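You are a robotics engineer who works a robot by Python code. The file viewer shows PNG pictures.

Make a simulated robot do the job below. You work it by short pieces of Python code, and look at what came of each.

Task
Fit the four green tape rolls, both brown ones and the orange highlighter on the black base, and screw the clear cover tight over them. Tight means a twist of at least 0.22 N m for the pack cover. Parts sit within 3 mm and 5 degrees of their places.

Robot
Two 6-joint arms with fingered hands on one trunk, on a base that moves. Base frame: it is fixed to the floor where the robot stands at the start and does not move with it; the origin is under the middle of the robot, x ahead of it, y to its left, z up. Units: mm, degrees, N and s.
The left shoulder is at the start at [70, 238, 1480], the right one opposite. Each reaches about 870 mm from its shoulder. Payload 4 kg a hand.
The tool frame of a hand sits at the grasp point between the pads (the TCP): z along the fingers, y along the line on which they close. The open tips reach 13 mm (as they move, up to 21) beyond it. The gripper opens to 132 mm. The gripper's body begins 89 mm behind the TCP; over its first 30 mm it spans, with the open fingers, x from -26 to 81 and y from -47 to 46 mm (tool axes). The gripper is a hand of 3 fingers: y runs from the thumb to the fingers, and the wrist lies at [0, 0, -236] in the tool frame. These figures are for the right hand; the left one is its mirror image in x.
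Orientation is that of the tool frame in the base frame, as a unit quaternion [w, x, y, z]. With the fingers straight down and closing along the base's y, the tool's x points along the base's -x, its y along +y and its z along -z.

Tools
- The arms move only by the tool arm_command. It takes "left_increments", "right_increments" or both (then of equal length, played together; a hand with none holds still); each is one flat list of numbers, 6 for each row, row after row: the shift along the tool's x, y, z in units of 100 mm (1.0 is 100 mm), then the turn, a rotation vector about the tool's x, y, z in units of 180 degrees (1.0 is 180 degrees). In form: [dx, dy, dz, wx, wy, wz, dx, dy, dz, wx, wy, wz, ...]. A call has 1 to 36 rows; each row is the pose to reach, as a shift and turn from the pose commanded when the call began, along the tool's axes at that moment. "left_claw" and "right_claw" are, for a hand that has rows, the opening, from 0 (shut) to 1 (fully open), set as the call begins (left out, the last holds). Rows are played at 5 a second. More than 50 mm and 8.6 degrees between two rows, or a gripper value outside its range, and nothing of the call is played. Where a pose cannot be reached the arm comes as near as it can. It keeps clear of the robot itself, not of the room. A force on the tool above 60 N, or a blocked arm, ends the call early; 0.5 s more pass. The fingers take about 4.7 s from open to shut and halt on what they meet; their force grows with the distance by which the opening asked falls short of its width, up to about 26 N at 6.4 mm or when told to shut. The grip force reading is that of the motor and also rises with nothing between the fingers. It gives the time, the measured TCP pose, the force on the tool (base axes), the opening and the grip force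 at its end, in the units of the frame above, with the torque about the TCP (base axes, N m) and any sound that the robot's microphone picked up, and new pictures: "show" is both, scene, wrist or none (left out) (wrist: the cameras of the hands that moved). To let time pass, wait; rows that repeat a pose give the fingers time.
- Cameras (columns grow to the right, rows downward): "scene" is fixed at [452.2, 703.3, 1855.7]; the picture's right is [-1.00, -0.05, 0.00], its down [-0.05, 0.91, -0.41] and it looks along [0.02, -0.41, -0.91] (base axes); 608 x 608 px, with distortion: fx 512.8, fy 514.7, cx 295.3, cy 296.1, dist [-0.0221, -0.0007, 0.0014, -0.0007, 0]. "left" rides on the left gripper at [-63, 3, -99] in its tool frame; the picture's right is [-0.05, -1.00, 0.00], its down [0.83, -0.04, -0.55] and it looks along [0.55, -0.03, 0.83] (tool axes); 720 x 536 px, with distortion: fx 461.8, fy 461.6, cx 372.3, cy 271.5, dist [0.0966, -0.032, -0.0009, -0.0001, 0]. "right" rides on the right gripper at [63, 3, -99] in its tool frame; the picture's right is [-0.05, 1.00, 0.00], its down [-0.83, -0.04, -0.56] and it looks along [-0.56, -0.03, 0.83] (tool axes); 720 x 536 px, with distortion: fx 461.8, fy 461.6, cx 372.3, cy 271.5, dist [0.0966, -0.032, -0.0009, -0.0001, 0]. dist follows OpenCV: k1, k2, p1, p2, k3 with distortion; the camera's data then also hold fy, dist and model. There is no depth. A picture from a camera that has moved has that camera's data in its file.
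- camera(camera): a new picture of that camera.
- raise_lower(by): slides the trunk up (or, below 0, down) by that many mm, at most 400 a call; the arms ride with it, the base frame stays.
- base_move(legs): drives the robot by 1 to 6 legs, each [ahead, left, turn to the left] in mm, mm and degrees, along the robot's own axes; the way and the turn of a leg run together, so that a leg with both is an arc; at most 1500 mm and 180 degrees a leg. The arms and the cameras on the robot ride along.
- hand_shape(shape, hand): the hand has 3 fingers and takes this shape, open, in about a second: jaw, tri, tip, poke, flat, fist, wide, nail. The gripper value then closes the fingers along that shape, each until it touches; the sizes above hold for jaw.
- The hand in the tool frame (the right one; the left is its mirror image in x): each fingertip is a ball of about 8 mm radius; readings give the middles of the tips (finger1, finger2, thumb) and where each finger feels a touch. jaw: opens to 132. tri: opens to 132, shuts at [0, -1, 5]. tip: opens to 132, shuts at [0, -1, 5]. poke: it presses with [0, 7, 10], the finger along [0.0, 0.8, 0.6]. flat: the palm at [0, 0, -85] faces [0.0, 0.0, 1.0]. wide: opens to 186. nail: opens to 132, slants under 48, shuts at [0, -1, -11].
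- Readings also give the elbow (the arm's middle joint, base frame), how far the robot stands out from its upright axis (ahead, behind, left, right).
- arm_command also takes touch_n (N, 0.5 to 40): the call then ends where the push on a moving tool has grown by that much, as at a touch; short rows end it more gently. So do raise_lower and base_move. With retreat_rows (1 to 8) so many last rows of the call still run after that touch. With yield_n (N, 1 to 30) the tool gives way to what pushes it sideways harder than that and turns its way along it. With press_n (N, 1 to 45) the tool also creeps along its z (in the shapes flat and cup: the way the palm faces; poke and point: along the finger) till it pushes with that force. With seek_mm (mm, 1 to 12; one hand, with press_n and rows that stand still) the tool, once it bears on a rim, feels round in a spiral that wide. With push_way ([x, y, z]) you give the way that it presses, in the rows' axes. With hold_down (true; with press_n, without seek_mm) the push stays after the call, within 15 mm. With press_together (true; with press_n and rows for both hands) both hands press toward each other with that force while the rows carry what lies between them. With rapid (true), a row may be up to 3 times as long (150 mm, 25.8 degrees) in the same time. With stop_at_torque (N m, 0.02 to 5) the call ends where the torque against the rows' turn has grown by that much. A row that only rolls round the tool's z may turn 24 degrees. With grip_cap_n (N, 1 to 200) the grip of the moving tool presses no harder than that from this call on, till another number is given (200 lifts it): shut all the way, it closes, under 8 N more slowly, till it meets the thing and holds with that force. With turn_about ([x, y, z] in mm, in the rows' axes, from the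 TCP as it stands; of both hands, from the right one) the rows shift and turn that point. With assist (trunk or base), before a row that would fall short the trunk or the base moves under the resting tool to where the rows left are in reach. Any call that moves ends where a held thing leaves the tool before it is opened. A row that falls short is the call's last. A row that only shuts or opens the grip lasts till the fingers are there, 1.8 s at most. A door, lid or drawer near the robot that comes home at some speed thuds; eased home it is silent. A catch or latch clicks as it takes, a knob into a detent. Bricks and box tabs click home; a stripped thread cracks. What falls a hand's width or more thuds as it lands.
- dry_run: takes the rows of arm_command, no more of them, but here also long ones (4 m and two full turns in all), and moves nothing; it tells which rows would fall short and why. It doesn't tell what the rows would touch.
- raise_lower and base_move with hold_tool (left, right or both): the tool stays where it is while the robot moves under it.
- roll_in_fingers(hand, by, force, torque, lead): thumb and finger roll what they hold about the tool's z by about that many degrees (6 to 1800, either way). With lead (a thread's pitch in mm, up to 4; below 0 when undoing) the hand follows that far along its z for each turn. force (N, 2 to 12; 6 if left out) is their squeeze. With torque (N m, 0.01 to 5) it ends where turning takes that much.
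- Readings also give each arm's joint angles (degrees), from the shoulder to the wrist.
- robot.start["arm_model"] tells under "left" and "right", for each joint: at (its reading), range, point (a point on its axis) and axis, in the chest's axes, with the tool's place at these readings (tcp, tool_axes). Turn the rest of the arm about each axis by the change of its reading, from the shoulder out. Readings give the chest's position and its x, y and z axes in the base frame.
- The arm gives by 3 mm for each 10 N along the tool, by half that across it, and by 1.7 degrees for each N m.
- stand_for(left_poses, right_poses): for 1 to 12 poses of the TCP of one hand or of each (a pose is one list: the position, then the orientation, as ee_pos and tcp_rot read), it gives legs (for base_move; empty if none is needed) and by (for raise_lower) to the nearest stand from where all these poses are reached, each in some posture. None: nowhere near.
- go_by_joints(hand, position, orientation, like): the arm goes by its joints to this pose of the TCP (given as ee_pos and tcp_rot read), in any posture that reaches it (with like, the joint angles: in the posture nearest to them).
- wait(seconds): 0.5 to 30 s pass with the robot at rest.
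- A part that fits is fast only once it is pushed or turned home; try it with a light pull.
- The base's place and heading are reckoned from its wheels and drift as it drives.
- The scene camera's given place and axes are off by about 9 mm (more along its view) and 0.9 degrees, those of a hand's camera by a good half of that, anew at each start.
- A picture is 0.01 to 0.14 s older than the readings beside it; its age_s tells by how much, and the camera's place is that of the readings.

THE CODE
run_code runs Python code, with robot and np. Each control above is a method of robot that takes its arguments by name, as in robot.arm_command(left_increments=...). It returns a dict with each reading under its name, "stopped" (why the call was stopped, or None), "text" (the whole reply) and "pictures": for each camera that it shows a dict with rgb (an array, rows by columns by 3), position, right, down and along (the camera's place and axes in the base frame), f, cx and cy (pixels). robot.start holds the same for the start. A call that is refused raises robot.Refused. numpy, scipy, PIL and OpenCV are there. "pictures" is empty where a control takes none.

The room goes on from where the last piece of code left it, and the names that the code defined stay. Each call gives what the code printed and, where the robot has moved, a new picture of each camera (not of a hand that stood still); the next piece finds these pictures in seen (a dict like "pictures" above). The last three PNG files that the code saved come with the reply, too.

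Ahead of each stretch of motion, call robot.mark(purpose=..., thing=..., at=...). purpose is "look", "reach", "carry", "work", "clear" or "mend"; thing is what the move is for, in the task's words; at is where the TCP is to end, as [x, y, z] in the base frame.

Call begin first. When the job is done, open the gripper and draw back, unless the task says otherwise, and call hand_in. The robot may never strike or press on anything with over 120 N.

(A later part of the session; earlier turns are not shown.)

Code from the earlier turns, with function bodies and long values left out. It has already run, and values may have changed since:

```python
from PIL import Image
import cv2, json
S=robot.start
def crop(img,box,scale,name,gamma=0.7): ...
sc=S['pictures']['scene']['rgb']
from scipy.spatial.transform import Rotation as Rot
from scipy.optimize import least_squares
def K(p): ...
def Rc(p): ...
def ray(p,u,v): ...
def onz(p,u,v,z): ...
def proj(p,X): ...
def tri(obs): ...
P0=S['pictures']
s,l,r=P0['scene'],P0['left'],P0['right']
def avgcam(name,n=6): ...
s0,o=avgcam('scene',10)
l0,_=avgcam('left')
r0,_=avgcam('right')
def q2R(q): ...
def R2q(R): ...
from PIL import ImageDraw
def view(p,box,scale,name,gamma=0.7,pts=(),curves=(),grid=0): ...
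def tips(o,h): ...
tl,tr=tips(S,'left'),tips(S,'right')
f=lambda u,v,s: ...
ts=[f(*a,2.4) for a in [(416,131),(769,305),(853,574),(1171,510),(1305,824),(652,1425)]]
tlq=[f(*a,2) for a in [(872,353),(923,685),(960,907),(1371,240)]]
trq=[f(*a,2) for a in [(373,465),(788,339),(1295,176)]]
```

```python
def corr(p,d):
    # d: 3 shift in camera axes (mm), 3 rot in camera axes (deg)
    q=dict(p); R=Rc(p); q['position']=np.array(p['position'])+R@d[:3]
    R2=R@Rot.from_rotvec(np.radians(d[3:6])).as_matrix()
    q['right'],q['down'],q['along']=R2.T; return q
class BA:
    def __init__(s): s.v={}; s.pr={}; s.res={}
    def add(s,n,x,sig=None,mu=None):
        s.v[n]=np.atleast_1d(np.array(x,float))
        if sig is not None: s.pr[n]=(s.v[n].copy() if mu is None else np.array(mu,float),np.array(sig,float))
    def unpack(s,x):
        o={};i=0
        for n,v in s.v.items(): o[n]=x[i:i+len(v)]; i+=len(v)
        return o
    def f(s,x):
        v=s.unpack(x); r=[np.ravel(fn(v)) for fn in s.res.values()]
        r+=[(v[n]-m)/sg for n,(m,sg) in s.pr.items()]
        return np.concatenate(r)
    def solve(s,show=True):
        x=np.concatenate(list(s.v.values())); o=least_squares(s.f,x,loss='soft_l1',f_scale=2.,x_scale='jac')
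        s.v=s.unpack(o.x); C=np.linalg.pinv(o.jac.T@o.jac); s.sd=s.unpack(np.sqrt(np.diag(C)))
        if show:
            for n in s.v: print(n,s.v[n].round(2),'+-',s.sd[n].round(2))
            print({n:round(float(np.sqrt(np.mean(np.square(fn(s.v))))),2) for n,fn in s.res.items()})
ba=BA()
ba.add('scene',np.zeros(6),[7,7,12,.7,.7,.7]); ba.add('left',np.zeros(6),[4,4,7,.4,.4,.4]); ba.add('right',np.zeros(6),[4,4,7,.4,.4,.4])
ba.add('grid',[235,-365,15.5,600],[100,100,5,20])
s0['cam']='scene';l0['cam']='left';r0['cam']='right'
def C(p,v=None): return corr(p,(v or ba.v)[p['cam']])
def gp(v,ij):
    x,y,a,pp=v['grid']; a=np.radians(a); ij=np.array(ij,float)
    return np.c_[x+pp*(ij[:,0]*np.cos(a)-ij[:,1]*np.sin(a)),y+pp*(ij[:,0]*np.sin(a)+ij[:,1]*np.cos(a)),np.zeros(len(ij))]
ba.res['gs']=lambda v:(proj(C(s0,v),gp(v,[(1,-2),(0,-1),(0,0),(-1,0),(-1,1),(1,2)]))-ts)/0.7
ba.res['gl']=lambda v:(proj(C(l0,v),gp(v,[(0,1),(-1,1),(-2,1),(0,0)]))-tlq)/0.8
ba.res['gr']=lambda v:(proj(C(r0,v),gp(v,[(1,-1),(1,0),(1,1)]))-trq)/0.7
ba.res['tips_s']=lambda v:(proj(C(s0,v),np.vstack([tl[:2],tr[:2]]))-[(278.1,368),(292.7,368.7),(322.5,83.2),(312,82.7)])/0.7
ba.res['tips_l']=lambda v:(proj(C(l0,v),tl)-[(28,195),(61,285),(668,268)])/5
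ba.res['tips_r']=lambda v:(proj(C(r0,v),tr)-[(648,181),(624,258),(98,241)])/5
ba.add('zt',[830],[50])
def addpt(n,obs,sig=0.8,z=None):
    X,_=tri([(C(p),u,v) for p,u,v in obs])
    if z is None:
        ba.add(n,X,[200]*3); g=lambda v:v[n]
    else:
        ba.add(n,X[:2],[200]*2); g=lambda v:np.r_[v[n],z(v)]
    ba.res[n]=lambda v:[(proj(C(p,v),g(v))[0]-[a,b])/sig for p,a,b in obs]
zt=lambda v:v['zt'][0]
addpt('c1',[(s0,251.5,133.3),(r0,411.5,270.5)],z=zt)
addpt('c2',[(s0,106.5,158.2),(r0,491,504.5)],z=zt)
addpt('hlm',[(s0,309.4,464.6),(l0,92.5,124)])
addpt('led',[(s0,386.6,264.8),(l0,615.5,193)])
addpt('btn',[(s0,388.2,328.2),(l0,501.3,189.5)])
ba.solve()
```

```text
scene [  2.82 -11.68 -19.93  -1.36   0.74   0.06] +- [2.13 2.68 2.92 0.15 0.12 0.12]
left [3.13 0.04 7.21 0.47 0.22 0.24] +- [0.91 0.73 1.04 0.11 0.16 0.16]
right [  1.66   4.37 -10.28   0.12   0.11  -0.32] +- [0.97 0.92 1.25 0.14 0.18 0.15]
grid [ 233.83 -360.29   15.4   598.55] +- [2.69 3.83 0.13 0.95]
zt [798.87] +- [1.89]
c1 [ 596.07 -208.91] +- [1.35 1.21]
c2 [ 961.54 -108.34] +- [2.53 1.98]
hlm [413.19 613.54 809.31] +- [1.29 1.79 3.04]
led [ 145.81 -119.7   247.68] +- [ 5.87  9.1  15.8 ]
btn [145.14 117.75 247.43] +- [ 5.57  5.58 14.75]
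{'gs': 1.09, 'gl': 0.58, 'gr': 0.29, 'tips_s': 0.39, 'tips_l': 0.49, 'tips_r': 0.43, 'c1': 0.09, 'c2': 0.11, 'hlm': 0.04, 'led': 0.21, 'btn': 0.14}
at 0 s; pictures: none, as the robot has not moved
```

```python
from scipy.ndimage import map_coordinates, gaussian_filter1d
def circ(x,y,z,r,n=60,a0=0,a1=360):
    a=np.radians(np.linspace(a0,a1,n,endpoint=False)); return np.c_[x+r*np.cos(a),y+r*np.sin(a),np.full(n,z)]
def feat(p,kind):
    a=np.array(p['rgb'],float)
    if kind=='green': return (a[...,1]-(a[...,0]+a[...,2])/2)
    if kind=='brown': return (a[...,0]-a[...,2])
    if kind=='red': return a[...,0]
    return a.mean(2)
def edges(pc,c,kind,sign,w=4,n=60,a0=0,a1=360,thr=0.3):
    # sign: +1 if feature grows outward
    F=feat(pc,kind); x,y,z,r=c
    A=proj(pc,circ(x,y,z,r,n,a0,a1)); B=proj(pc,circ(x,y,z,r,n,a0+.5,a1+.5)); O=proj(pc,circ(x,y,z,r+1,n,a0,a1))
    out=[];st=[]
    for a,b,o in zip(A,B,O):
        t=(b-a)/np.linalg.norm(b-a); nn=np.array([t[1],-t[0]]); nn*=np.sign(nn@(o-a))
        s=np.arange(-w-2,w+2.01,.1); Pp=a+s[:,None]*nn
        if Pp.min()<1 or Pp[:,0].max()>F.shape[1]-2 or Pp[:,1].max()>F.shape[0]-2: continue
        val=np.mean([map_coordinates(F,[(Pp+k*t)[:,1],(Pp+k*t)[:,0]],order=1) for k in(-1,0,1)],0)
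        g=sign*gaussian_filter1d(val,6,order=1)*10; g[np.abs(s)>w]=-1e9
        i=np.argmax(g)
        if abs(s[i])<w-.15: out.append(Pp[i]); st.append(g[i])
    out=np.array(out);st=np.array(st)
    if len(out)==0: return np.zeros((0,2))
    return out[st>thr*np.percentile(st,75)]
def onzs(p,uv,z):
    n=cv2.undistortPoints(np.array(uv,float).reshape(-1,1,2),K(p),np.array(p['dist'],float)).reshape(-1,2)
    d=np.c_[n,np.ones(len(n))]@Rc(p).T; o=np.array(p['position']); return o+d*((z-o[2])/d[:,2])[:,None]
def fitc(pc,uv,z,r=None):
    X=onzs(pc,uv,z)[:,:2]; m=X.mean(0)
    if r is None:
        o=least_squares(lambda c:np.linalg.norm(X-c[:2],axis=1)-c[2],[*m,30],loss='soft_l1',f_scale=.3); c=o.x
    else:
        o0=least_squares(lambda c:np.linalg.norm(X-c[:2],axis=1)-c[2],[*m,r],loss='soft_l1',f_scale=.3)
        o=least_squares(lambda c:np.linalg.norm(X-c[:2],axis=1)-r,o0.x[:2],loss='soft_l1',f_scale=.3); c=[*o.x,r]
    return np.array([c[0],c[1],z,c[2]]),float(np.median(np.abs(o.fun)))
sc0=C(s0); cur=[]
G={}
for n,(u,v) in dict(g1=(278,384),g2=(217.7,440.7),g3=(234.3,504.8),g4=(147.6,247.6)).items():
    c=[*onz(sc0,u,v,823),16]
    e=edges(sc0,c,'gray',1,3); ci,ri=fitc(sc0,e,823)
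    e2=edges(sc0,[*ci[:3],35],'green',-1,3); co,ro=fitc(sc0,e2,823)
    print(n,ci.round(1),round(ri,2),co.round(1),round(ro,2)); G[n]=ci
    cur+=[proj(sc0,circ(*ci)),proj(sc0,circ(*ci[:3],co[3]))]
for n,(u,v) in dict(b1=(224.3,159.5),b2=(147.3,171)).items():
    c=[*onz(sc0,u,v,847),39]
    e=edges(sc0,c,'gray',1,3); ci,ri=fitc(sc0,e,847); print(n,ci.round(1),ri);G[n]=ci; cur+=[proj(sc0,circ(*ci))]
print('base',onz(sc0,228,228.8,812),onz(sc0,207.8,231,812),onz(sc0,248,227,812))
print('cover bottom',onz(sc0,230.3,326.5,799),onz(sc0,207,329,799),onz(sc0,253.8,325,799))
for z in (900,910,920,930): print('cover top',onz(sc0,224.6,308.8,z),onz(sc0,199.5,310,z),onz(sc0,249.7,308,z))
print('corners',[onz(sc0,*a,799).round() for a in [(251.5,133.3),(106.5,158.2),(346,523),(147.5,572.5)]])
lc0=C(l0)
e=edges(lc0,G['g1'],'gray',1,6,n=90); print(fitc(lc0,e,823))
e2=edges(lc0,[*G['g1'][:3],35],'green',-1,6,n=90); print(fitc(lc0,e2,823))
view(sc0,(100,130,360,560),3,'a.png',curves=cur)
view(lc0,(230,0,370,100),8,'b.png',curves=[e,e2])
rc0=C(r0)
view(rc0,(480,260,640,510),5,'c.png',curves=[proj(rc0,circ(*G[k][:2],z,r)) for k in('b1','b2') for z,r in((847,G[k][3]),(847,45),(799,45),(799,G[k][3]))],gamma=.55)
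```

```text
g1 [484.6 458.2 823.   15.9] 0.07 [484.5 458.8 823.   34. ] 0.15
g2 [598.3 578.4 823.   16. ] 0.17 [598.2 578.6 823.   34.1] 0.16
g3 [554.2 694.9 823.   16.1] 0.11 [554.1 695.  823.   34.1] 0.11
g4 [806.1 156.  823.   15.8] 0.15 [805.9 156.4 823.   33.8] 0.17
b1 [649.8 -85.9 847.   37.9] 0.14406234864343404
b2 [833.  -39.8 847.   37.9] 0.13737717481754785
base [626.99336606  89.63124109 812.        ] [674.32911702  98.13142864 812.        ] [579.83958795  82.19154346 812.        ]
cover bottom [599.59043018 329.38496435 799.        ] [650.61471381 337.86467152 799.        ] [547.70751701 323.18836141 799.        ]
cover top [600.85654907 326.7148769  900.        ] [651.72992519 331.96729923 900.        ] [549.78851819 322.31784638 900.        ]
cover top [599.31021981 330.53534543 910.        ] [649.66377173 335.7340985  910.        ] [548.76400211 326.18324377 910.        ]
cover top [597.76389054 334.35581396 920.        ] [647.59761826 339.50089778 920.        ] [547.73948602 330.04864116 920.        ]
cover top [596.21756128 338.17628249 930.        ] [645.5314648  343.26769705 930.        ] [546.71496994 333.91403856 930.        ]
corners [array([ 596., -208.,  799.]), array([ 962., -109.,  799.]), array([338., 717., 799.]), array([708., 820., 799.])]
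(array([484.51025144, 458.46226685, 823.        ,  16.58152057]), 0.06882509331171605)
(array([484.60050655, 458.41902286, 823.        ,  34.06588578]), 0.049700494322575395)
at 0 s; pictures: a.png, b.png, c.png
```

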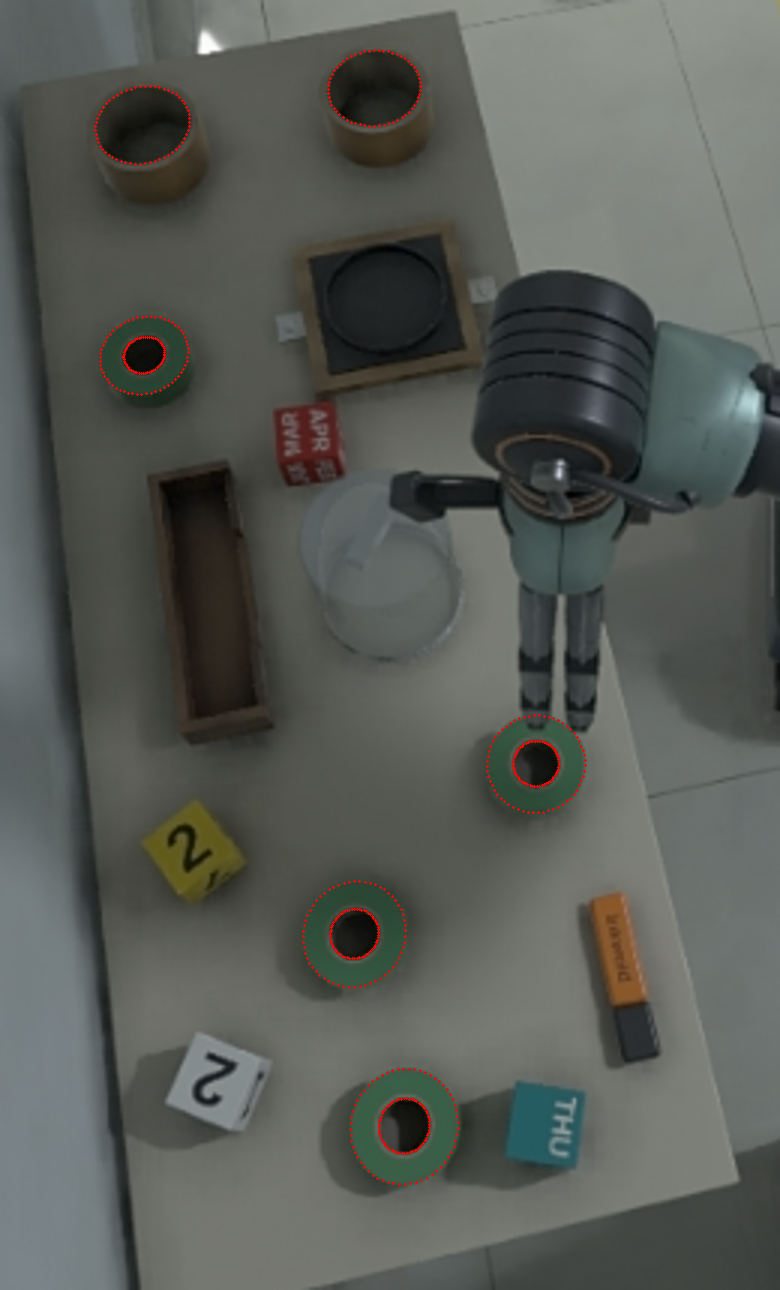

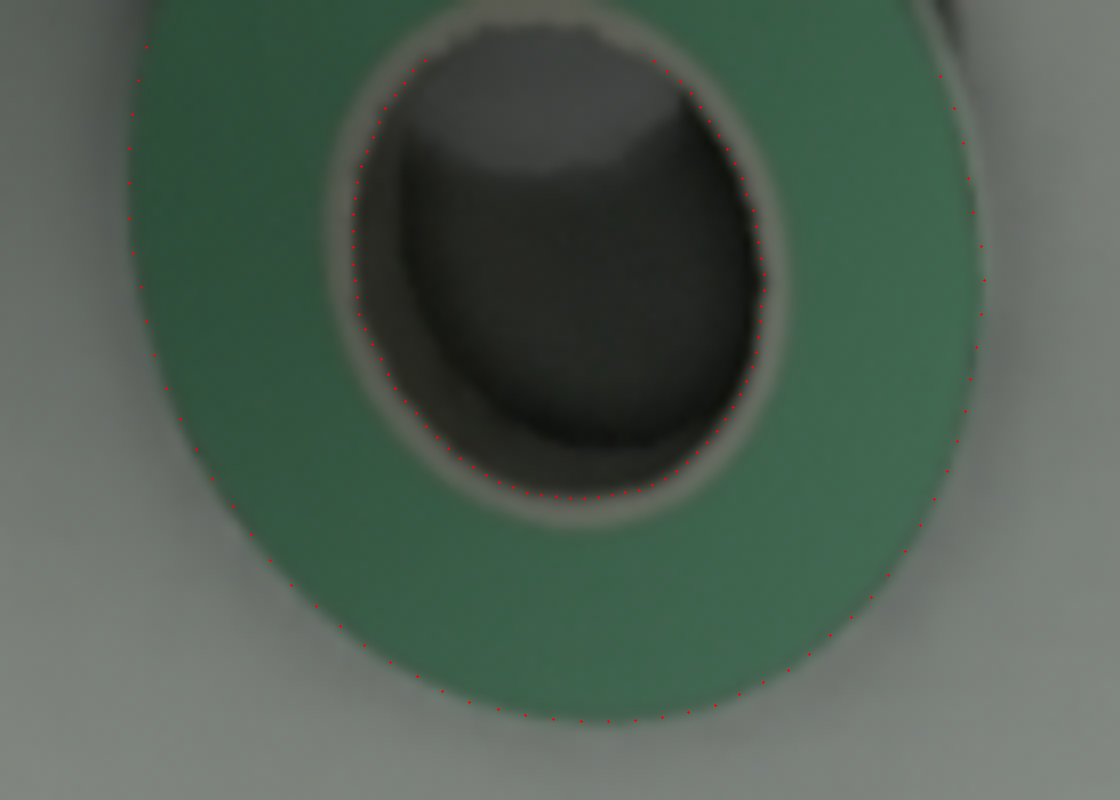

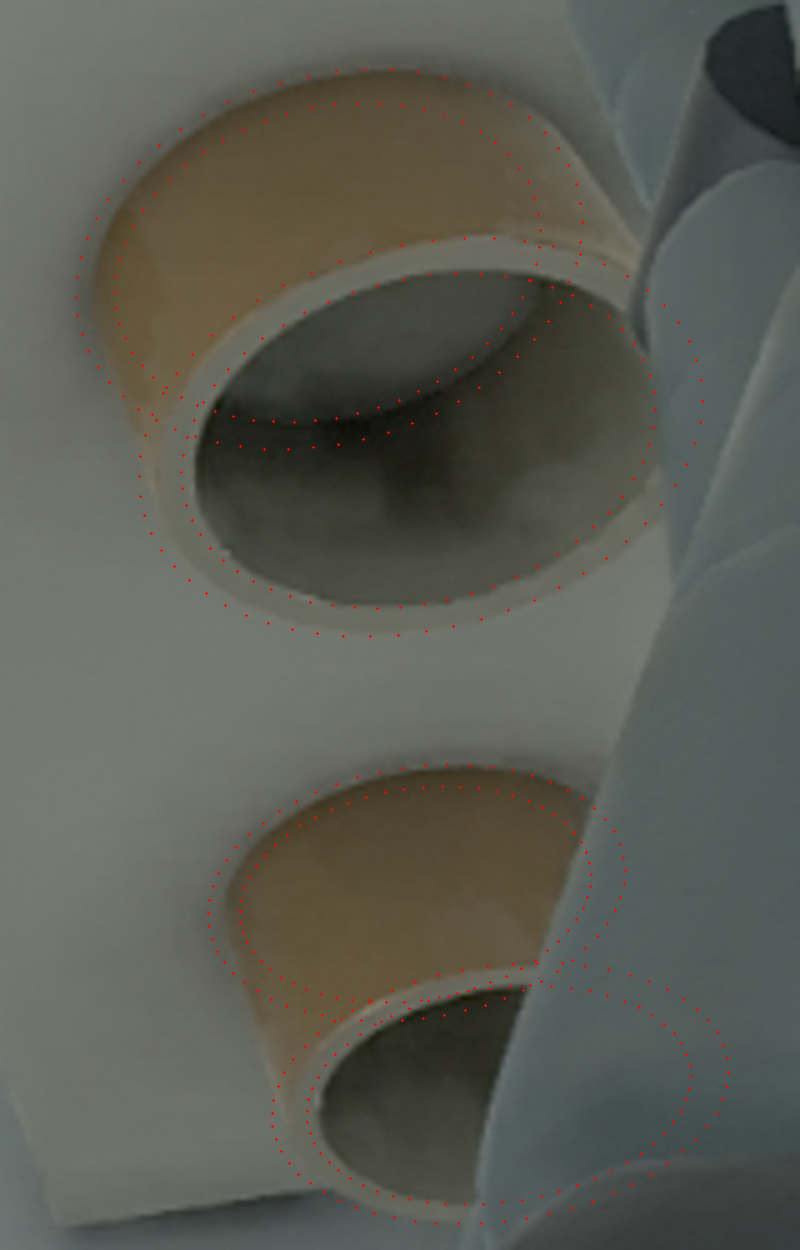

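```python
AM=S['arm_model']
def fk(h,q):
    m=AM[h]; R=np.eye(3); t=np.zeros(3); pts=[]
    for i in range(7):
        p=np.array(m['point'][i]); pts.append(R@p+t)
        if i==2: continue
        Ri=Rot.from_rotvec(np.array(m['axis'][i])*np.radians(q[i]-m['at'][i])).as_matrix()
        t=R@(p-Ri@p)+t; R=R@Ri
    return R@np.array(m['tcp'])+t, R@np.array(m['tool_axes']).T, np.array(pts)
def Rz(a): return Rot.from_euler('z',a,degrees=True).as_matrix()
D0=np.diag([-1.,1,-1])
def down(yaw): return Rz(yaw)@D0
IDX=[0,1,3,4,5,6]
def ik(h,p,R,st,q0=None,free7=False):
    # st=(x,y,heading,chest z)
    Rb=Rz(st[2]); o=np.array([st[0],st[1],st[3]])+Rb@[4,1.5,0]
    pl=Rb.T@(np.array(p)-o); Rl=Rb.T@R
    rg=np.array(AM[h]['range'])[IDX].copy()
    if free7: rg[5]=[-400,400]
    q0=np.array(AM[h]['at'] if q0 is None else q0)[IDX]
    def f(x):
        q=np.zeros(7);q[IDX]=x; a,b,_=fk(h,q); return np.r_[a-pl,300*Rot.from_matrix(b@Rl.T).as_rotvec()]
    r=least_squares(f,np.clip(q0,rg[:,0]+.1,rg[:,1]-.1),bounds=(rg[:,0],rg[:,1]),max_nfev=40)
    q=np.zeros(7);q[IDX]=r.x; pts=fk(h,q)[2]@Rb.T+o
    return q,np.linalg.norm(r.fun),pts
for h in AM:
    P=np.array(AM[h]['point']); print(np.linalg.norm(P[3]-P[1]),np.linalg.norm(P[5]-P[3]))
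print('hl ends',onz(sc0,301.6,427.7,807),onz(sc0,313.6,482.7,809),'w',onz(sc0,298.8,447,806),onz(sc0,312,445,806))
print('hl left',[onz(lc0,*a,810).round(1) for a in [(37.5,118),(58,151),(183,86),(196,119)]])
print('counter',tri([(sc0,413,496),(lc0,109,329)]), onz(sc0,607,446,900))
B=np.array([627,89.6])
def horiz(az): 
    z=np.array([np.cos(np.radians(az)),np.sin(np.radians(az)),0]); x=np.array([0,0,-1.]); return np.c_[x,np.cross(z,x),z]
LP=dict(g1=([484.6,458.4,822],down(0)),g1u=([484.6,458.4,900],down(0)),g2=([598,578,822],down(0)),g3=([554,695,822],down(15)),B=([*B,828],down(-30)),Bu=([*B,1030],down(-30)),hl=([415,600,814],down(-75)),hl2=([415,620,814],down(105)),hlB=([*B,925],horiz(-35)),hlBu=([*B,1000],horiz(-35)),cov=([599,329,890],down(0)),covu=([599,329,1020],down(0)))
RP=dict(g4=([806,156,822],down(15)),b1=([650,-86,840],down(15)),b1u=([650,-86,965],down(15)),b2=([833,-40,840],down(15)),B=([*B,845],down(15)),Bu=([*B,965],down(15)),Buu=([*B,1020],down(15)),cov=([599,329,890],down(30)),covu=([599,329,1020],down(30)))
def test(st):
    print('stand',st)
    for h,PP in(('left',LP),('right',RP)):
        for n,(p,R) in PP.items():
            q,e,pts=ik(h,p,R,st,free7=True); print(' ',h,n,q[IDX].round(),round(e,1),'elbow',pts[3].round())
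test((160,170,10,1330))
print(robot.stand_for(left_poses=[[*map(float,p),*R2q(R)] for p,R in LP.values()],right_poses=[[*map(float,p),*R2q(R)] for p,R in RP.values()])['text'])
```

```text
321.8666960093883 316.8310117396969
321.9075333073148 316.872624251449
hl ends [431.85945578 542.26792095 807.        ] [403.71880582 647.10481753 809.        ] w [435.85083161 580.49660475 806.        ] [409.31465522 575.30587278 806.        ]
hl left [array([414.9, 650.1, 810. ]), array([391.2, 643.9, 810. ]), array([444.7, 543.5, 810. ]), array([422.4, 538.4, 810. ])]
counter (array([204.8, 661.5, 797. ]), [array([ 0.4, -0.4]), array([-0.9, -0.8])]) [-140.45100157  563.05569093  900.        ]
stand (160, 170, 10, 1330)
  left g1 [  -8.   -3.  112.   -3. -104.   79.] 0.0 elbow [ 177.  400. 1009.]
  left g1u [  -6.   -5.  123.   -5. -115.   77.] 14.4 elbow [ 189.  392. 1010.]
  left g2 [ 16.  13.  83.  13. -99.  78.] 0.0 elbow [ 290.  508. 1039.]
  left g3 [ 14.  30.  77.  29. -93.  89.] 0.0 elbow [ 255.  592. 1069.]
  left B [ 55. -23.   2.   5. -65.  67.] 155.7 elbow [ 466.  339. 1188.]
  left Bu [ 78. -23.   2.  15. -93.  72.] 200.6 elbow [ 501.  345. 1301.]
  left hl [-19.  38. 112.  36. -89.  18.] 0.0 elbow [ 100.  602. 1082.]
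  left hl2 [-19.  42. 110.  39. -86. 198.] 0.0 elbow [ 101.  619. 1096.]
  left hlB [-11. -23.  73.  94. -52. -38.] 69.7 elbow [ 186.  289. 1035.]
  left hlBu [-13. -23.  89.  83. -57. -20.] 101.9 elbow [ 175.  288. 1036.]
  left cov [  13.  -23.   95.  -20. -109.   79.] 28.6 elbow [ 307.  311. 1051.]
  left covu [  18.  -23.  103.  -20. -115.   77.] 86.7 elbow [ 330.  315. 1060.]
  right g4 [ 52. -10.  23.  -6. -76. -85.] 0.0 elbow [ 525.   52. 1162.]
  right b1 [   4.   20.   99.   20. -103.  -92.] 0.0 elbow [ 342. -147. 1032.]
  right b1u [   8.   32.  114.   38. -115.  -80.] 21.1 elbow [ 367. -208. 1066.]
  right b2 [  45.    9.   41.    6.  -86. -102.] 0.0 elbow [ 521.  -56. 1127.]
  right B [   6.  -15.   99.  -15. -105.  -98.] 0.0 elbow [ 319.   41. 1026.]
  right Bu [   9.  -23.  113.  -27. -115. -106.] 35.1 elbow [ 323.   85. 1044.]
  right Buu [  10.  -23.  117.  -28. -115. -107.] 73.2 elbow [ 329.   86. 1045.]
  right cov [  32.  -23.   59.   -6. -100.  -97.] 127.4 elbow [ 431.  104. 1098.]
  right covu [  45.  -23.   61.   -1. -115.  -93.] 153.3 elbow [ 476.  112. 1143.]
legs: None
by: None
at 0 s; pictures: scene
```

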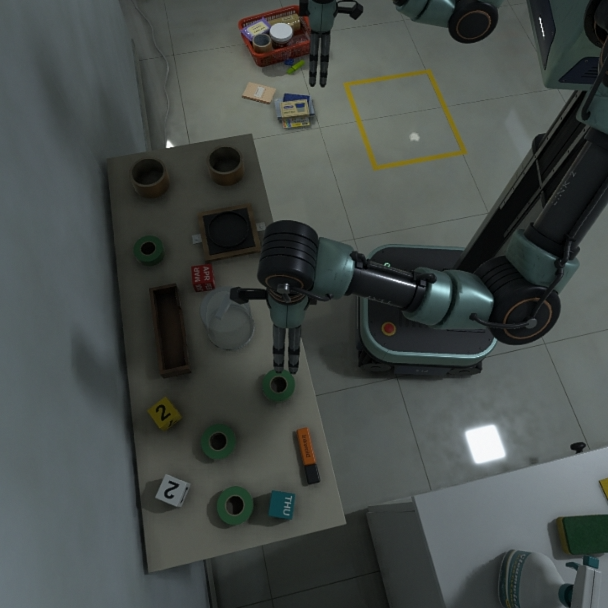

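```python
def rv(ax,ang):
    ax=np.array(ax)/np.linalg.norm(ax); Kx=np.array([[0,-ax[2],ax[1]],[ax[2],0,-ax[0]],[-ax[1],ax[0],0]])
    return np.eye(3)+np.sin(ang)[:,None,None]*Kx+(1-np.cos(ang))[:,None,None]*(Kx@Kx)
def fkv(h,Q):
    m=AM[h];N=len(Q);R=np.tile(np.eye(3),(N,1,1));t=np.zeros((N,3));ps=[];ax=[]
    for j,i in enumerate(IDX):
        p=np.array(m['point'][i]); ps.append(R@p+t); ax.append(R@np.array(m['axis'][i]))
        Ri=rv(m['axis'][i],np.radians(Q[:,j]-m['at'][i]))
        t=np.einsum('nij,nj->ni',R,p-Ri@p)+t; R=R@Ri
    return R@np.array(m['tcp'])+t,R@np.array(m['tool_axes']).T,np.stack(ps,1),np.stack(ax,1)
def ikv(h,Pl,Rl,marg=0,it=40,Q0=None):
    rg=np.array(AM[h]['range'])[IDX].copy(); rg[:,0]+=marg; rg[:,1]-=marg; rg[2,0]=max(rg[2,0],6*marg); rg[5]=[-999,999]
    N=len(Pl);Q=np.tile(np.array([15,0,80,0,-95,AM[h]['at'][6]]),(N,1)) if Q0 is None else Q0.copy()
    for k in range(it):
        a,b,ps,ax=fkv(h,Q); e=np.c_[Pl-a,300*Rot.from_matrix(Rl@b.transpose(0,2,1)).as_rotvec()]
        J=np.concatenate([np.cross(ax,a[:,None]-ps),300*ax],2).transpose(0,2,1)
        for rep in range(2):
            dq=np.linalg.solve(J.transpose(0,2,1)@J+200*np.eye(6),np.einsum('nji,nj->ni',J,e)[...,None])[...,0]
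            blk=((Q<=rg[:,0])&(dq<0))|((Q>=rg[:,1])&(dq>0)); J=J*(~blk)[:,None,:]
        dq=np.degrees(dq); dq*=np.minimum(1,25/(np.abs(dq).max(1)+1e-9))[:,None]
        Q=np.clip(Q+dq,rg[:,0],rg[:,1])
    return Q,np.linalg.norm(e,axis=1)
def loc(STs,p,R):
    Rb=rv([0,0,1],np.radians(STs[:,2])); o=np.c_[STs[:,:2],STs[:,3]]+Rb@np.array([4,1.5,0])
    return np.einsum('nji,nj->ni',Rb,np.array(p)-o),Rb.transpose(0,2,1)@R
import itertools,time
ZS=[1340,1400,1440,1480]
STs=np.array(list(itertools.product(range(50,351,40),range(0,361,40),range(-40,21,10),ZS)),float)
t0=time.time();E={}
for h,PP in(('left',LP),('right',RP)):
    for n,(p,R) in PP.items():
        if n in('hl2',): continue
        E[h[0]+n]=ikv(h,*loc(STs,p,R),marg=2,it=18)[1].reshape(-1,len(ZS))
for n in('g4','b1','b2'): E['l'+n]=ikv('left',*loc(STs,*RP[n]),marg=2,it=18)[1].reshape(-1,len(ZS))
print(time.time()-t0)
XY=STs[::len(ZS),:3]
def best(keys,n=8):
    M=np.array([E[k].min(1) for k in keys]); w=M.max(0); o=np.argsort(w)[:n]
    print(keys,'feasible',(w<1).sum())
    for i in o: print(XY[i],w[i].round(1),[keys[j] for j in np.where(M[:,i]>1)[0]])
    return XY[w<1]
best(['lg1','lg1u','lg2','lg3','lB','lhl','rg4','rb1','rb2','rB','rBu'])
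best(['lg1','lg1u','lg2','lg3','lB','lBu','lhl','lcov','lcovu','rg4','rb1','rb2','rB','rBu'])
print(best(['lg1','lg1u','lg2','lg3','lB','lBu','lhl','lcov','lcovu','lhlB','lhlBu'],0))
print(best(['lB','lBu','lcov','lcovu','lhlB','lhlBu','lg4','rb1','rb2','rB','rBu']))
```

```text
4.186785936355591
['lg1', 'lg1u', 'lg2', 'lg3', 'lB', 'lhl', 'rg4', 'rb1', 'rb2', 'rB', 'rBu'] feasible 0
[170.  40.  10.] 58.7 ['lB', 'rg4', 'rB', 'rBu']
[170. 120.   0.] 59.4 ['lB', 'rg4', 'rb2', 'rB', 'rBu']
[130.  40.  10.] 63.2 ['lB', 'rg4', 'rb2', 'rBu']
[170. 240. -10.] 63.8 ['lB', 'rg4', 'rb2', 'rBu']
[130. 160.   0.] 63.9 ['lB', 'rg4', 'rb2', 'rBu']
[210. 120.   0.] 67.8 ['lB', 'rg4', 'rB', 'rBu']
[170. 160.   0.] 68.3 ['lB', 'rg4', 'rb2', 'rBu']
[210. 320. -20.] 68.4 ['lB', 'rg4', 'rb2', 'rBu']
['lg1', 'lg1u', 'lg2', 'lg3', 'lB', 'lBu', 'lhl', 'lcov', 'lcovu', 'rg4', 'rb1', 'rb2', 'rB', 'rBu'] feasible 0
[130.   0.  10.] 79.7 ['lg3', 'lB', 'lBu', 'rg4', 'rb2', 'rB', 'rBu']
[170.   0.  10.] 80.2 ['lB', 'lBu', 'rg4', 'rB', 'rBu']
[170.  80.   0.] 83.1 ['lB', 'lBu', 'rg4', 'rb2', 'rB', 'rBu']
[130. 200. -10.] 87.1 ['lB', 'lBu', 'rg4', 'rb2', 'rBu']
[130.  80.   0.] 89.5 ['lB', 'lBu', 'rg4', 'rb2', 'rB', 'rBu']
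[90. 40. 10.] 89.5 ['lg3', 'lB', 'lBu', 'rg4', 'rb2', 'rBu']
[130. 120.   0.] 91.5 ['lB', 'lBu', 'rg4', 'rb2', 'rBu']
[170. 280. -20.] 93.0 ['lB', 'lBu', 'rg4', 'rb2', 'rB', 'rBu']
['lg1', 'lg1u', 'lg2', 'lg3', 'lB', 'lBu', 'lhl', 'lcov', 'lcovu', 'lhlB', 'lhlBu'] feasible 54
[[ 50.  80. -30.]
 [ 50.  80. -20.]
 [ 50.  80. -10.]
 [ 50. 120. -30.]
 [ 50. 120. -20.]
 [ 50. 120. -10.]
 [ 50. 160. -30.]
 [ 50. 160. -20.]
 [ 50. 200. -40.]
 [ 50. 200. -30.]
 [ 50. 200. -20.]
 [ 50. 240. -40.]
 [ 50. 240. -30.]
 [ 50. 240. -20.]
 [ 50. 280. -40.]
 [ 50. 280. -30.]
 [ 50. 320. -40.]
 [ 50. 320. -30.]
 [ 50. 360. -40.]
 [ 90.  40. -20.]
 [ 90.  40. -10.]
 [ 90.  80. -20.]
 [ 90.  80. -10.]
 [ 90. 120. -30.]
 [ 90. 120. -20.]
 [ 90. 160. -30.]
 [ 90. 160. -20.]
 [ 90. 200. -40.]
 [ 90. 200. -30.]
 [ 90. 240. -40.]
 [ 90. 240. -30.]
 [ 90. 280. -40.]
 [ 90. 280. -30.]
 [ 90. 320. -40.]
 [ 90. 320. -30.]
 [ 90. 360. -40.]
 [130.   0. -10.]
 [130.  40. -20.]
 [130.  40. -10.]
 [130.  80. -20.]
 [130. 120. -20.]
 [130. 160. -30.]
 [130. 200. -30.]
 [130. 240. -40.]
 [130. 240. -30.]
 [130. 280. -40.]
 [130. 320. -40.]
 [130. 360. -40.]
 [170.   0. -10.]
 [170.  80. -20.]
 [170. 160. -30.]
 [170. 280. -40.]
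 [170. 320. -40.]
 [210.   0. -10.]]
['lB', 'lBu', 'lcov', 'lcovu', 'lhlB', 'lhlBu', 'lg4', 'rb1', 'rb2', 'rB', 'rBu'] feasible 0
[130.  80.   0.] 66.8 ['lB', 'lBu', 'lg4', 'rb2', 'rB', 'rBu']
[130.   0.  10.] 68.1 ['lB', 'lBu', 'lg4', 'rb2', 'rB', 'rBu']
[130. 160. -10.] 70.9 ['lBu', 'lg4', 'rb2', 'rB', 'rBu']
[170. 240. -20.] 72.7 ['lB', 'lBu', 'lcovu', 'lhlBu', 'rb2', 'rB', 'rBu']
[90. 80.  0.] 75.8 ['lB', 'lBu', 'lg4', 'rb2', 'rB', 'rBu']
[ 90. 120.   0.] 77.0 ['lB', 'lBu', 'lg4', 'rb2', 'rBu']
[170.   0.  10.] 80.2 ['lB', 'lBu', 'lg4', 'rB', 'rBu']
[170. 160. -10.] 80.7 ['lB', 'lBu', 'rb2', 'rB', 'rBu']
[]
at 0 s; pictures: none, as the robot has not moved
```

```python
ZS=[1340,1400,1440,1488]
STs=np.array(list(itertools.product(range(60,361,30),range(-90,271,30),range(-60,1,5),ZS)),float); XY=STs[::len(ZS),:3]
E={}
AL=dict(LP); AL.pop('hl2'); AL.update({k:RP[k] for k in('g4','b1','b2','b1u')})
for n,(p,R) in AL.items(): E['l'+n]=ikv('left',*loc(STs,p,R),marg=1,it=16)[1].reshape(-1,len(ZS))
a=best(['lg1','lg1u','lg2','lg3','lg4','lB','lBu','lhl','lcov','lcovu','lb1','lb2'],12)
a=best(['lg1','lg1u','lg2','lg3','lg4','lB','lhl','lcov','lb1','lb2'],5); print(a)
```

```text
['lg1', 'lg1u', 'lg2', 'lg3', 'lg4', 'lB', 'lBu', 'lhl', 'lcov', 'lcovu', 'lb1', 'lb2'] feasible 4
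[180.  30. -20.] 0.0 []
[180.   0. -15.] 0.0 []
[180. -30. -15.] 0.0 []
[180.  90. -25.] 0.1 []
[150.   0. -20.] 3.5 ['lb2']
[210. 150. -30.] 3.8 ['lg1u']
[180.  60. -20.] 4.2 ['lb2']
[210. 210. -35.] 6.1 ['lBu', 'lb2']
[210.   0. -15.] 6.2 ['lb1']
[210. -60. -10.] 6.3 ['lg3']
[180. -30. -10.] 6.6 ['lb2']
[210. 120. -25.] 6.8 ['lBu', 'lb1']
['lg1', 'lg1u', 'lg2', 'lg3', 'lg4', 'lB', 'lhl', 'lcov', 'lb1', 'lb2'] feasible 5
[180.  30. -20.] 0.0 []
[210. -30. -15.] 0.0 []
[180.   0. -15.] 0.0 []
[180. -30. -15.] 0.0 []
[180.  90. -25.] 0.1 []
[[180. -30. -15.]
 [180.   0. -15.]
 [180.  30. -20.]
 [180.  90. -25.]
 [210. -30. -15.]]
at 0 s; pictures: none, as the robot has not moved
```

```python
ZS=list(range(1260,1491,20))
STs=np.array(list(itertools.product(range(160,251,15),range(-40,141,20),range(-28,-11,2),ZS)),float); XY=STs[::len(ZS),:3]
AL['b2u']=([800,-20,930],down(0)); AL['Bm']=([*B,955],down(0)); AL['b1u']=([645,-50,930],down(0)); AL['g1u']=([490,440,865],down(0)); AL['covu']=([608,250,1000],down(0)); AL['Bu']=([*B,1015],down(0))
E={}
for n,(p,R) in AL.items(): E['l'+n]=ikv('left',*loc(STs,p,R),marg=1.5,it=16)[1].reshape(-1,len(ZS))
keys=[k for k in E if 'hlB' not in k]
Z=np.array(ZS)
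ok=np.array([E[k]<1 for k in keys])
feas=ok.any(2).all(0)
for i in np.where(feas)[0]:
    print(XY[i],{k[1:]:(int(Z[ok[j,i]].min()),int(Z[ok[j,i]].max())) for j,k in enumerate(keys)})
```

```text
0), 'g3': (1320, 1360), 'B': (1300, 1480), 'Bu': (1480, 1480), 'hl': (1440, 1480), 'cov': (1400, 1480), 'covu': (1440, 1480), 'g4': (1260, 1480), 'b1': (1400, 1480), 'b2': (1260, 1400), 'b1u': (1420, 1480), 'b2u': (1320, 1480), 'Bm': (1420, 1480)}
[190. -20. -18.] {'g1': (1420, 1480), 'g1u': (1460, 1480), 'g2': (1360, 1480), 'g3': (1300, 1360), 'B': (1300, 1480), 'Bu': (1480, 1480), 'hl': (1440, 1480), 'cov': (1380, 1480), 'covu': (1420, 1480), 'g4': (1260, 1480), 'b1': (1420, 1480), 'b2': (1260, 1400), 'b1u': (1460, 1480), 'b2u': (1320, 1480), 'Bm': (1420, 1480)}
[190.   0. -24.] {'g1': (1440, 1480), 'g1u': (1480, 1480), 'g2': (1380, 1480), 'g3': (1340, 1380), 'B': (1300, 1480), 'Bu': (1480, 1480), 'hl': (1440, 1480), 'cov': (1420, 1480), 'covu': (1460, 1480), 'g4': (1260, 1480), 'b1': (1360, 1480), 'b2': (1260, 1420), 'b1u': (1380, 1480), 'b2u': (1340, 1480), 'Bm': (1420, 1480)}
[190.   0. -22.] {'g1': (1440, 1480), 'g1u': (1480, 1480), 'g2': (1380, 1480), 'g3': (1340, 1380), 'B': (1300, 1480), 'Bu': (1480, 1480), 'hl': (1440, 1480), 'cov': (1400, 1480), 'covu': (1440, 1480), 'g4': (1260, 1480), 'b1': (1400, 1480), 'b2': (1260, 1400), 'b1u': (1440, 1480), 'b2u': (1320, 1480), 'Bm': (1420, 1480)}
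[190.   0. -20.] {'g1': (1420, 1480), 'g1u': (1460, 1480), 'g2': (1360, 1480), 'g3': (1320, 1400), 'B': (1300, 1480), 'Bu': (1480, 1480), 'hl': (1440, 1480), 'cov': (1400, 1480), 'covu': (1420, 1480), 'g4': (1260, 1480), 'b1': (1420, 1480), 'b2': (1260, 1400), 'b1u': (1460, 1480), 'b2u': (1320, 1480), 'Bm': (1420, 1480)}
[190.  20. -26.] {'g1': (1440, 1480), 'g1u': (1480, 1480), 'g2': (1400, 1480), 'g3': (1380, 1400), 'B': (1300, 1480), 'Bu': (1480, 1480), 'hl': (1460, 1480), 'cov': (1420, 1480), 'covu': (1460, 1480), 'g4': (1260, 1480), 'b1': (1360, 1480), 'b2': (1260, 1420), 'b1u': (1400, 1480), 'b2u': (1340, 1480), 'Bm': (1420, 1480)}
[190.  20. -24.] {'g1': (1440, 1480), 'g1u': (1480, 1480), 'g2': (1380, 1480), 'g3': (1360, 1420), 'B': (1300, 1480), 'Bu': (1480, 1480), 'hl': (1460, 1480), 'cov': (1400, 1480), 'covu': (1440, 1480), 'g4': (1260, 1480), 'b1': (1400, 1480), 'b2': (1260, 1400), 'b1u': (1440, 1480), 'b2u': (1320, 1480), 'Bm': (1420, 1480)}
[190.  20. -22.] {'g1': (1440, 1480), 'g1u': (1460, 1480), 'g2': (1380, 1480), 'g3': (1360, 1420), 'B': (1300, 1480), 'Bu': (1480, 1480), 'hl': (1440, 1480), 'cov': (1400, 1480), 'covu': (1400, 1480), 'g4': (1260, 1480), 'b1': (1420, 1480), 'b2': (1260, 1400), 'b1u': (1480, 1480), 'b2u': (1320, 1480), 'Bm': (1420, 1480)}
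[190.  40. -26.] {'g1': (1440, 1480), 'g1u': (1480, 1480), 'g2': (1400, 1480), 'g3': (1380, 1440), 'B': (1300, 1480), 'Bu': (1480, 1480), 'hl': (1460, 1480), 'cov': (1400, 1480), 'covu': (1440, 1480), 'g4': (1260, 1480), 'b1': (1400, 1480), 'b2': (1260, 1400), 'b1u': (1440, 1480), 'b2u': (1320, 1480), 'Bm': (1420, 1480)}
[190.  40. -24.] {'g1': (1440, 1480), 'g1u': (1480, 1480), 'g2': (1400, 1480), 'g3': (1360, 1440), 'B': (1300, 1480), 'Bu': (1480, 1480), 'hl': (1460, 1480), 'cov': (1400, 1480), 'covu': (1400, 1480), 'g4': (1260, 1480), 'b1': (1420, 1480), 'b2': (1260, 1400), 'b1u': (1480, 1480), 'b2u': (1320, 1480), 'Bm': (1420, 1480)}
[190.  60. -28.] {'g1': (1440, 1480), 'g1u': (1480, 1480), 'g2': (1400, 1480), 'g3': (1400, 1460), 'B': (1300, 1480), 'Bu': (1480, 1480), 'hl': (1480, 1480), 'cov': (1400, 1480), 'covu': (1420, 1480), 'g4': (1260, 1480), 'b1': (1400, 1480), 'b2': (1260, 1400), 'b1u': (1440, 1480), 'b2u': (1320, 1480), 'Bm': (1420, 1480)}
[190.  60. -26.] {'g1': (1440, 1480), 'g1u': (1480, 1480), 'g2': (1400, 1480), 'g3': (1380, 1460), 'B': (1300, 1480), 'Bu': (1480, 1480), 'hl': (1460, 1480), 'cov': (1400, 1480), 'covu': (1400, 1480), 'g4': (1260, 1480), 'b1': (1420, 1480), 'b2': (1260, 1380), 'b1u': (1480, 1480), 'b2u': (1320, 1480), 'Bm': (1420, 1480)}
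[190.  80. -28.] {'g1': (1440, 1480), 'g1u': (1480, 1480), 'g2': (1420, 1480), 'g3': (1400, 1480), 'B': (1300, 1480), 'Bu': (1480, 1480), 'hl': (1480, 1480), 'cov': (1400, 1480), 'covu': (1400, 1480), 'g4': (1260, 1480), 'b1': (1420, 1480), 'b2': (1260, 1380), 'b1u': (1460, 1480), 'b2u': (1320, 1480), 'Bm': (1420, 1480)}
[205. -40. -20.] {'g1': (1440, 1480), 'g1u': (1480, 1480), 'g2': (1360, 1460), 'g3': (1300, 1340), 'B': (1300, 1480), 'Bu': (1480, 1480), 'hl': (1420, 1480), 'cov': (1420, 1480), 'covu': (1480, 1480), 'g4': (1260, 1480), 'b1': (1400, 1480), 'b2': (1260, 1440), 'b1u': (1420, 1480), 'b2u': (1340, 1480), 'Bm': (1420, 1480)}
[205. -40. -18.] {'g1': (1440, 1480), 'g1u': (1460, 1480), 'g2': (1360, 1460), 'g3': (1300, 1340), 'B': (1300, 1480), 'Bu': (1480, 1480), 'hl': (1440, 1480), 'cov': (1400, 1480), 'covu': (1460, 1480), 'g4': (1260, 1480), 'b1': (1420, 1480), 'b2': (1260, 1420), 'b1u': (1460, 1480), 'b2u': (1340, 1480), 'Bm': (1420, 1480)}
[205. -40. -16.] {'g1': (1420, 1480), 'g1u': (1460, 1480), 'g2': (1340, 1460), 'g3': (1300, 1340), 'B': (1300, 1480), 'Bu': (1480, 1480), 'hl': (1440, 1480), 'cov': (1400, 1480), 'covu': (1420, 1480), 'g4': (1260, 1480), 'b1': (1440, 1480), 'b2': (1260, 1420), 'b1u': (1480, 1480), 'b2u': (1320, 1480), 'Bm': (1420, 1480)}
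[205. -20. -22.] {'g1': (1440, 1480), 'g1u': (1480, 1480), 'g2': (1380, 1480), 'g3': (1320, 1360), 'B': (1300, 1480), 'Bu': (1480, 1480), 'hl': (1440, 1480), 'cov': (1420, 1480), 'covu': (1480, 1480), 'g4': (1260, 1480), 'b1': (1400, 1480), 'b2': (1260, 1440), 'b1u': (1420, 1480), 'b2u': (1340, 1480), 'Bm': (1420, 1480)}
[205. -20. -20.] {'g1': (1440, 1480), 'g1u': (1480, 1480), 'g2': (1360, 1480), 'g3': (1320, 1360), 'B': (1300, 1480), 'Bu': (1480, 1480), 'hl': (1440, 1480), 'cov': (1420, 1480), 'covu': (1460, 1480), 'g4': (1260, 1480), 'b1': (1420, 1480), 'b2': (1260, 1420), 'b1u': (1460, 1480), 'b2u': (1340, 1480), 'Bm': (1420, 1480)}
[205.   0. -24.] {'g1': (1460, 1480), 'g1u': (1480, 1480), 'g2': (1380, 1480), 'g3': (1360, 1400), 'B': (1300, 1480), 'Bu': (1480, 1480), 'hl': (1460, 1480), 'cov': (1420, 1480), 'covu': (1480, 1480), 'g4': (1260, 1480), 'b1': (1400, 1480), 'b2': (1260, 1440), 'b1u': (1420, 1480), 'b2u': (1340, 1480), 'Bm': (1420, 1480)}
[205.   0. -22.] {'g1': (1440, 1480), 'g1u': (1480, 1480), 'g2': (1380, 1480), 'g3': (1340, 1400), 'B': (1300, 1480), 'Bu': (1480, 1480), 'hl': (1440, 1480), 'cov': (1420, 1480), 'covu': (1440, 1480), 'g4': (1260, 1480), 'b1': (1420, 1480), 'b2': (1260, 1420), 'b1u': (1460, 1480), 'b2u': (1340, 1480), 'Bm': (1420, 1480)}
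[205.  20. -24.] {'g1': (1440, 1480), 'g1u': (1480, 1480), 'g2': (1400, 1480), 'g3': (1360, 1420), 'B': (1300, 1480), 'Bu': (1480, 1480), 'hl': (1460, 1480), 'cov': (1420, 1480), 'covu': (1440, 1480), 'g4': (1260, 1480), 'b1': (1420, 1480), 'b2': (1260, 1420), 'b1u': (1460, 1480), 'b2u': (1340, 1480), 'Bm': (1420, 1480)}
[205.  40. -26.] {'g1': (1460, 1480), 'g1u': (1480, 1480), 'g2': (1400, 1480), 'g3': (1400, 1440), 'B': (1300, 1480), 'Bu': (1480, 1480), 'hl': (1460, 1480), 'cov': (1420, 1480), 'covu': (1440, 1480), 'g4': (1260, 1480), 'b1': (1420, 1480), 'b2': (1260, 1420), 'b1u': (1480, 1480), 'b2u': (1340, 1480), 'Bm': (1420, 1480)}
[220. -40. -20.] {'g1': (1440, 1480), 'g1u': (1480, 1480), 'g2': (1380, 1480), 'g3': (1300, 1340), 'B': (1300, 1480), 'Bu': (1480, 1480), 'hl': (1440, 1480), 'cov': (1420, 1480), 'covu': (1480, 1480), 'g4': (1260, 1480), 'b1': (1420, 1480), 'b2': (1260, 1460), 'b1u': (1440, 1480), 'b2u': (1360, 1480), 'Bm': (1420, 1480)}
[220. -40. -18.] {'g1': (1440, 1480), 'g1u': (1480, 1480), 'g2': (1360, 1480), 'g3': (1300, 1340), 'B': (1300, 1480), 'Bu': (1480, 1480), 'hl': (1420, 1480), 'cov': (1420, 1480), 'covu': (1460, 1480), 'g4': (1260, 1480), 'b1': (1440, 1480), 'b2': (1260, 1440), 'b1u': (1480, 1480), 'b2u': (1340, 1480), 'Bm': (1420, 1480)}
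[220. -20. -20.] {'g1': (1440, 1480), 'g1u': (1480, 1480), 'g2': (1380, 1480), 'g3': (1320, 1380), 'B': (1300, 1480), 'Bu': (1480, 1480), 'hl': (1440, 1480), 'cov': (1420, 1480), 'covu': (1460, 1480), 'g4': (1260, 1480), 'b1': (1440, 1480), 'b2': (1260, 1440), 'b1u': (1480, 1480), 'b2u': (1340, 1480), 'Bm': (1420, 1480)}
at 0 s; pictures: none, as the robot has not moved
```

```python
s0b,_=avgcam('scene',30); s0['rgb']=(s0['rgb']*10+s0b['rgb']*30)/40; sc0=C(s0)
q=dict(sc0); q['rgb']=np.clip(sc0['rgb']*4,0,255)
view(q,(190,198,270,268),14,'a.png',gamma=.8,grid=5)
view(q,(190,198,270,268),14,'b.png',gamma=.8,curves=[proj(sc0,circ(*B,z,r,120)) for z,r in((812,46),(812,49),(804,46))])
g=sc0['rgb'].mean(2)
print(g[206:220,227:231].mean(1).round(1)); print(g[241:253,228:232].mean(1).round(1))
print(g[228:232,203:214].mean(0).round(1)); print(g[226:230,243:254].mean(0).round(1))
```

```text
[41.8 32.5 31.7 32.7 35.3 14.   1.2  0.9  6.4  9.5 10.1 10.8 12.  13.8]
[14.  13.  13.  12.6 13.4  7.6  3.5  5.1  8.2  6.3 17.4 28.2]
[30.6 30.6 17.8 11.1 11.3 16.8 11.1 10.4 11.4 11.6 12.3]
[13.6 12.8 12.5 11.4 13.9 15.3  9.9 11.4 20.8 29.7 32. ]
at 0 s; pictures: a.png, b.png
```

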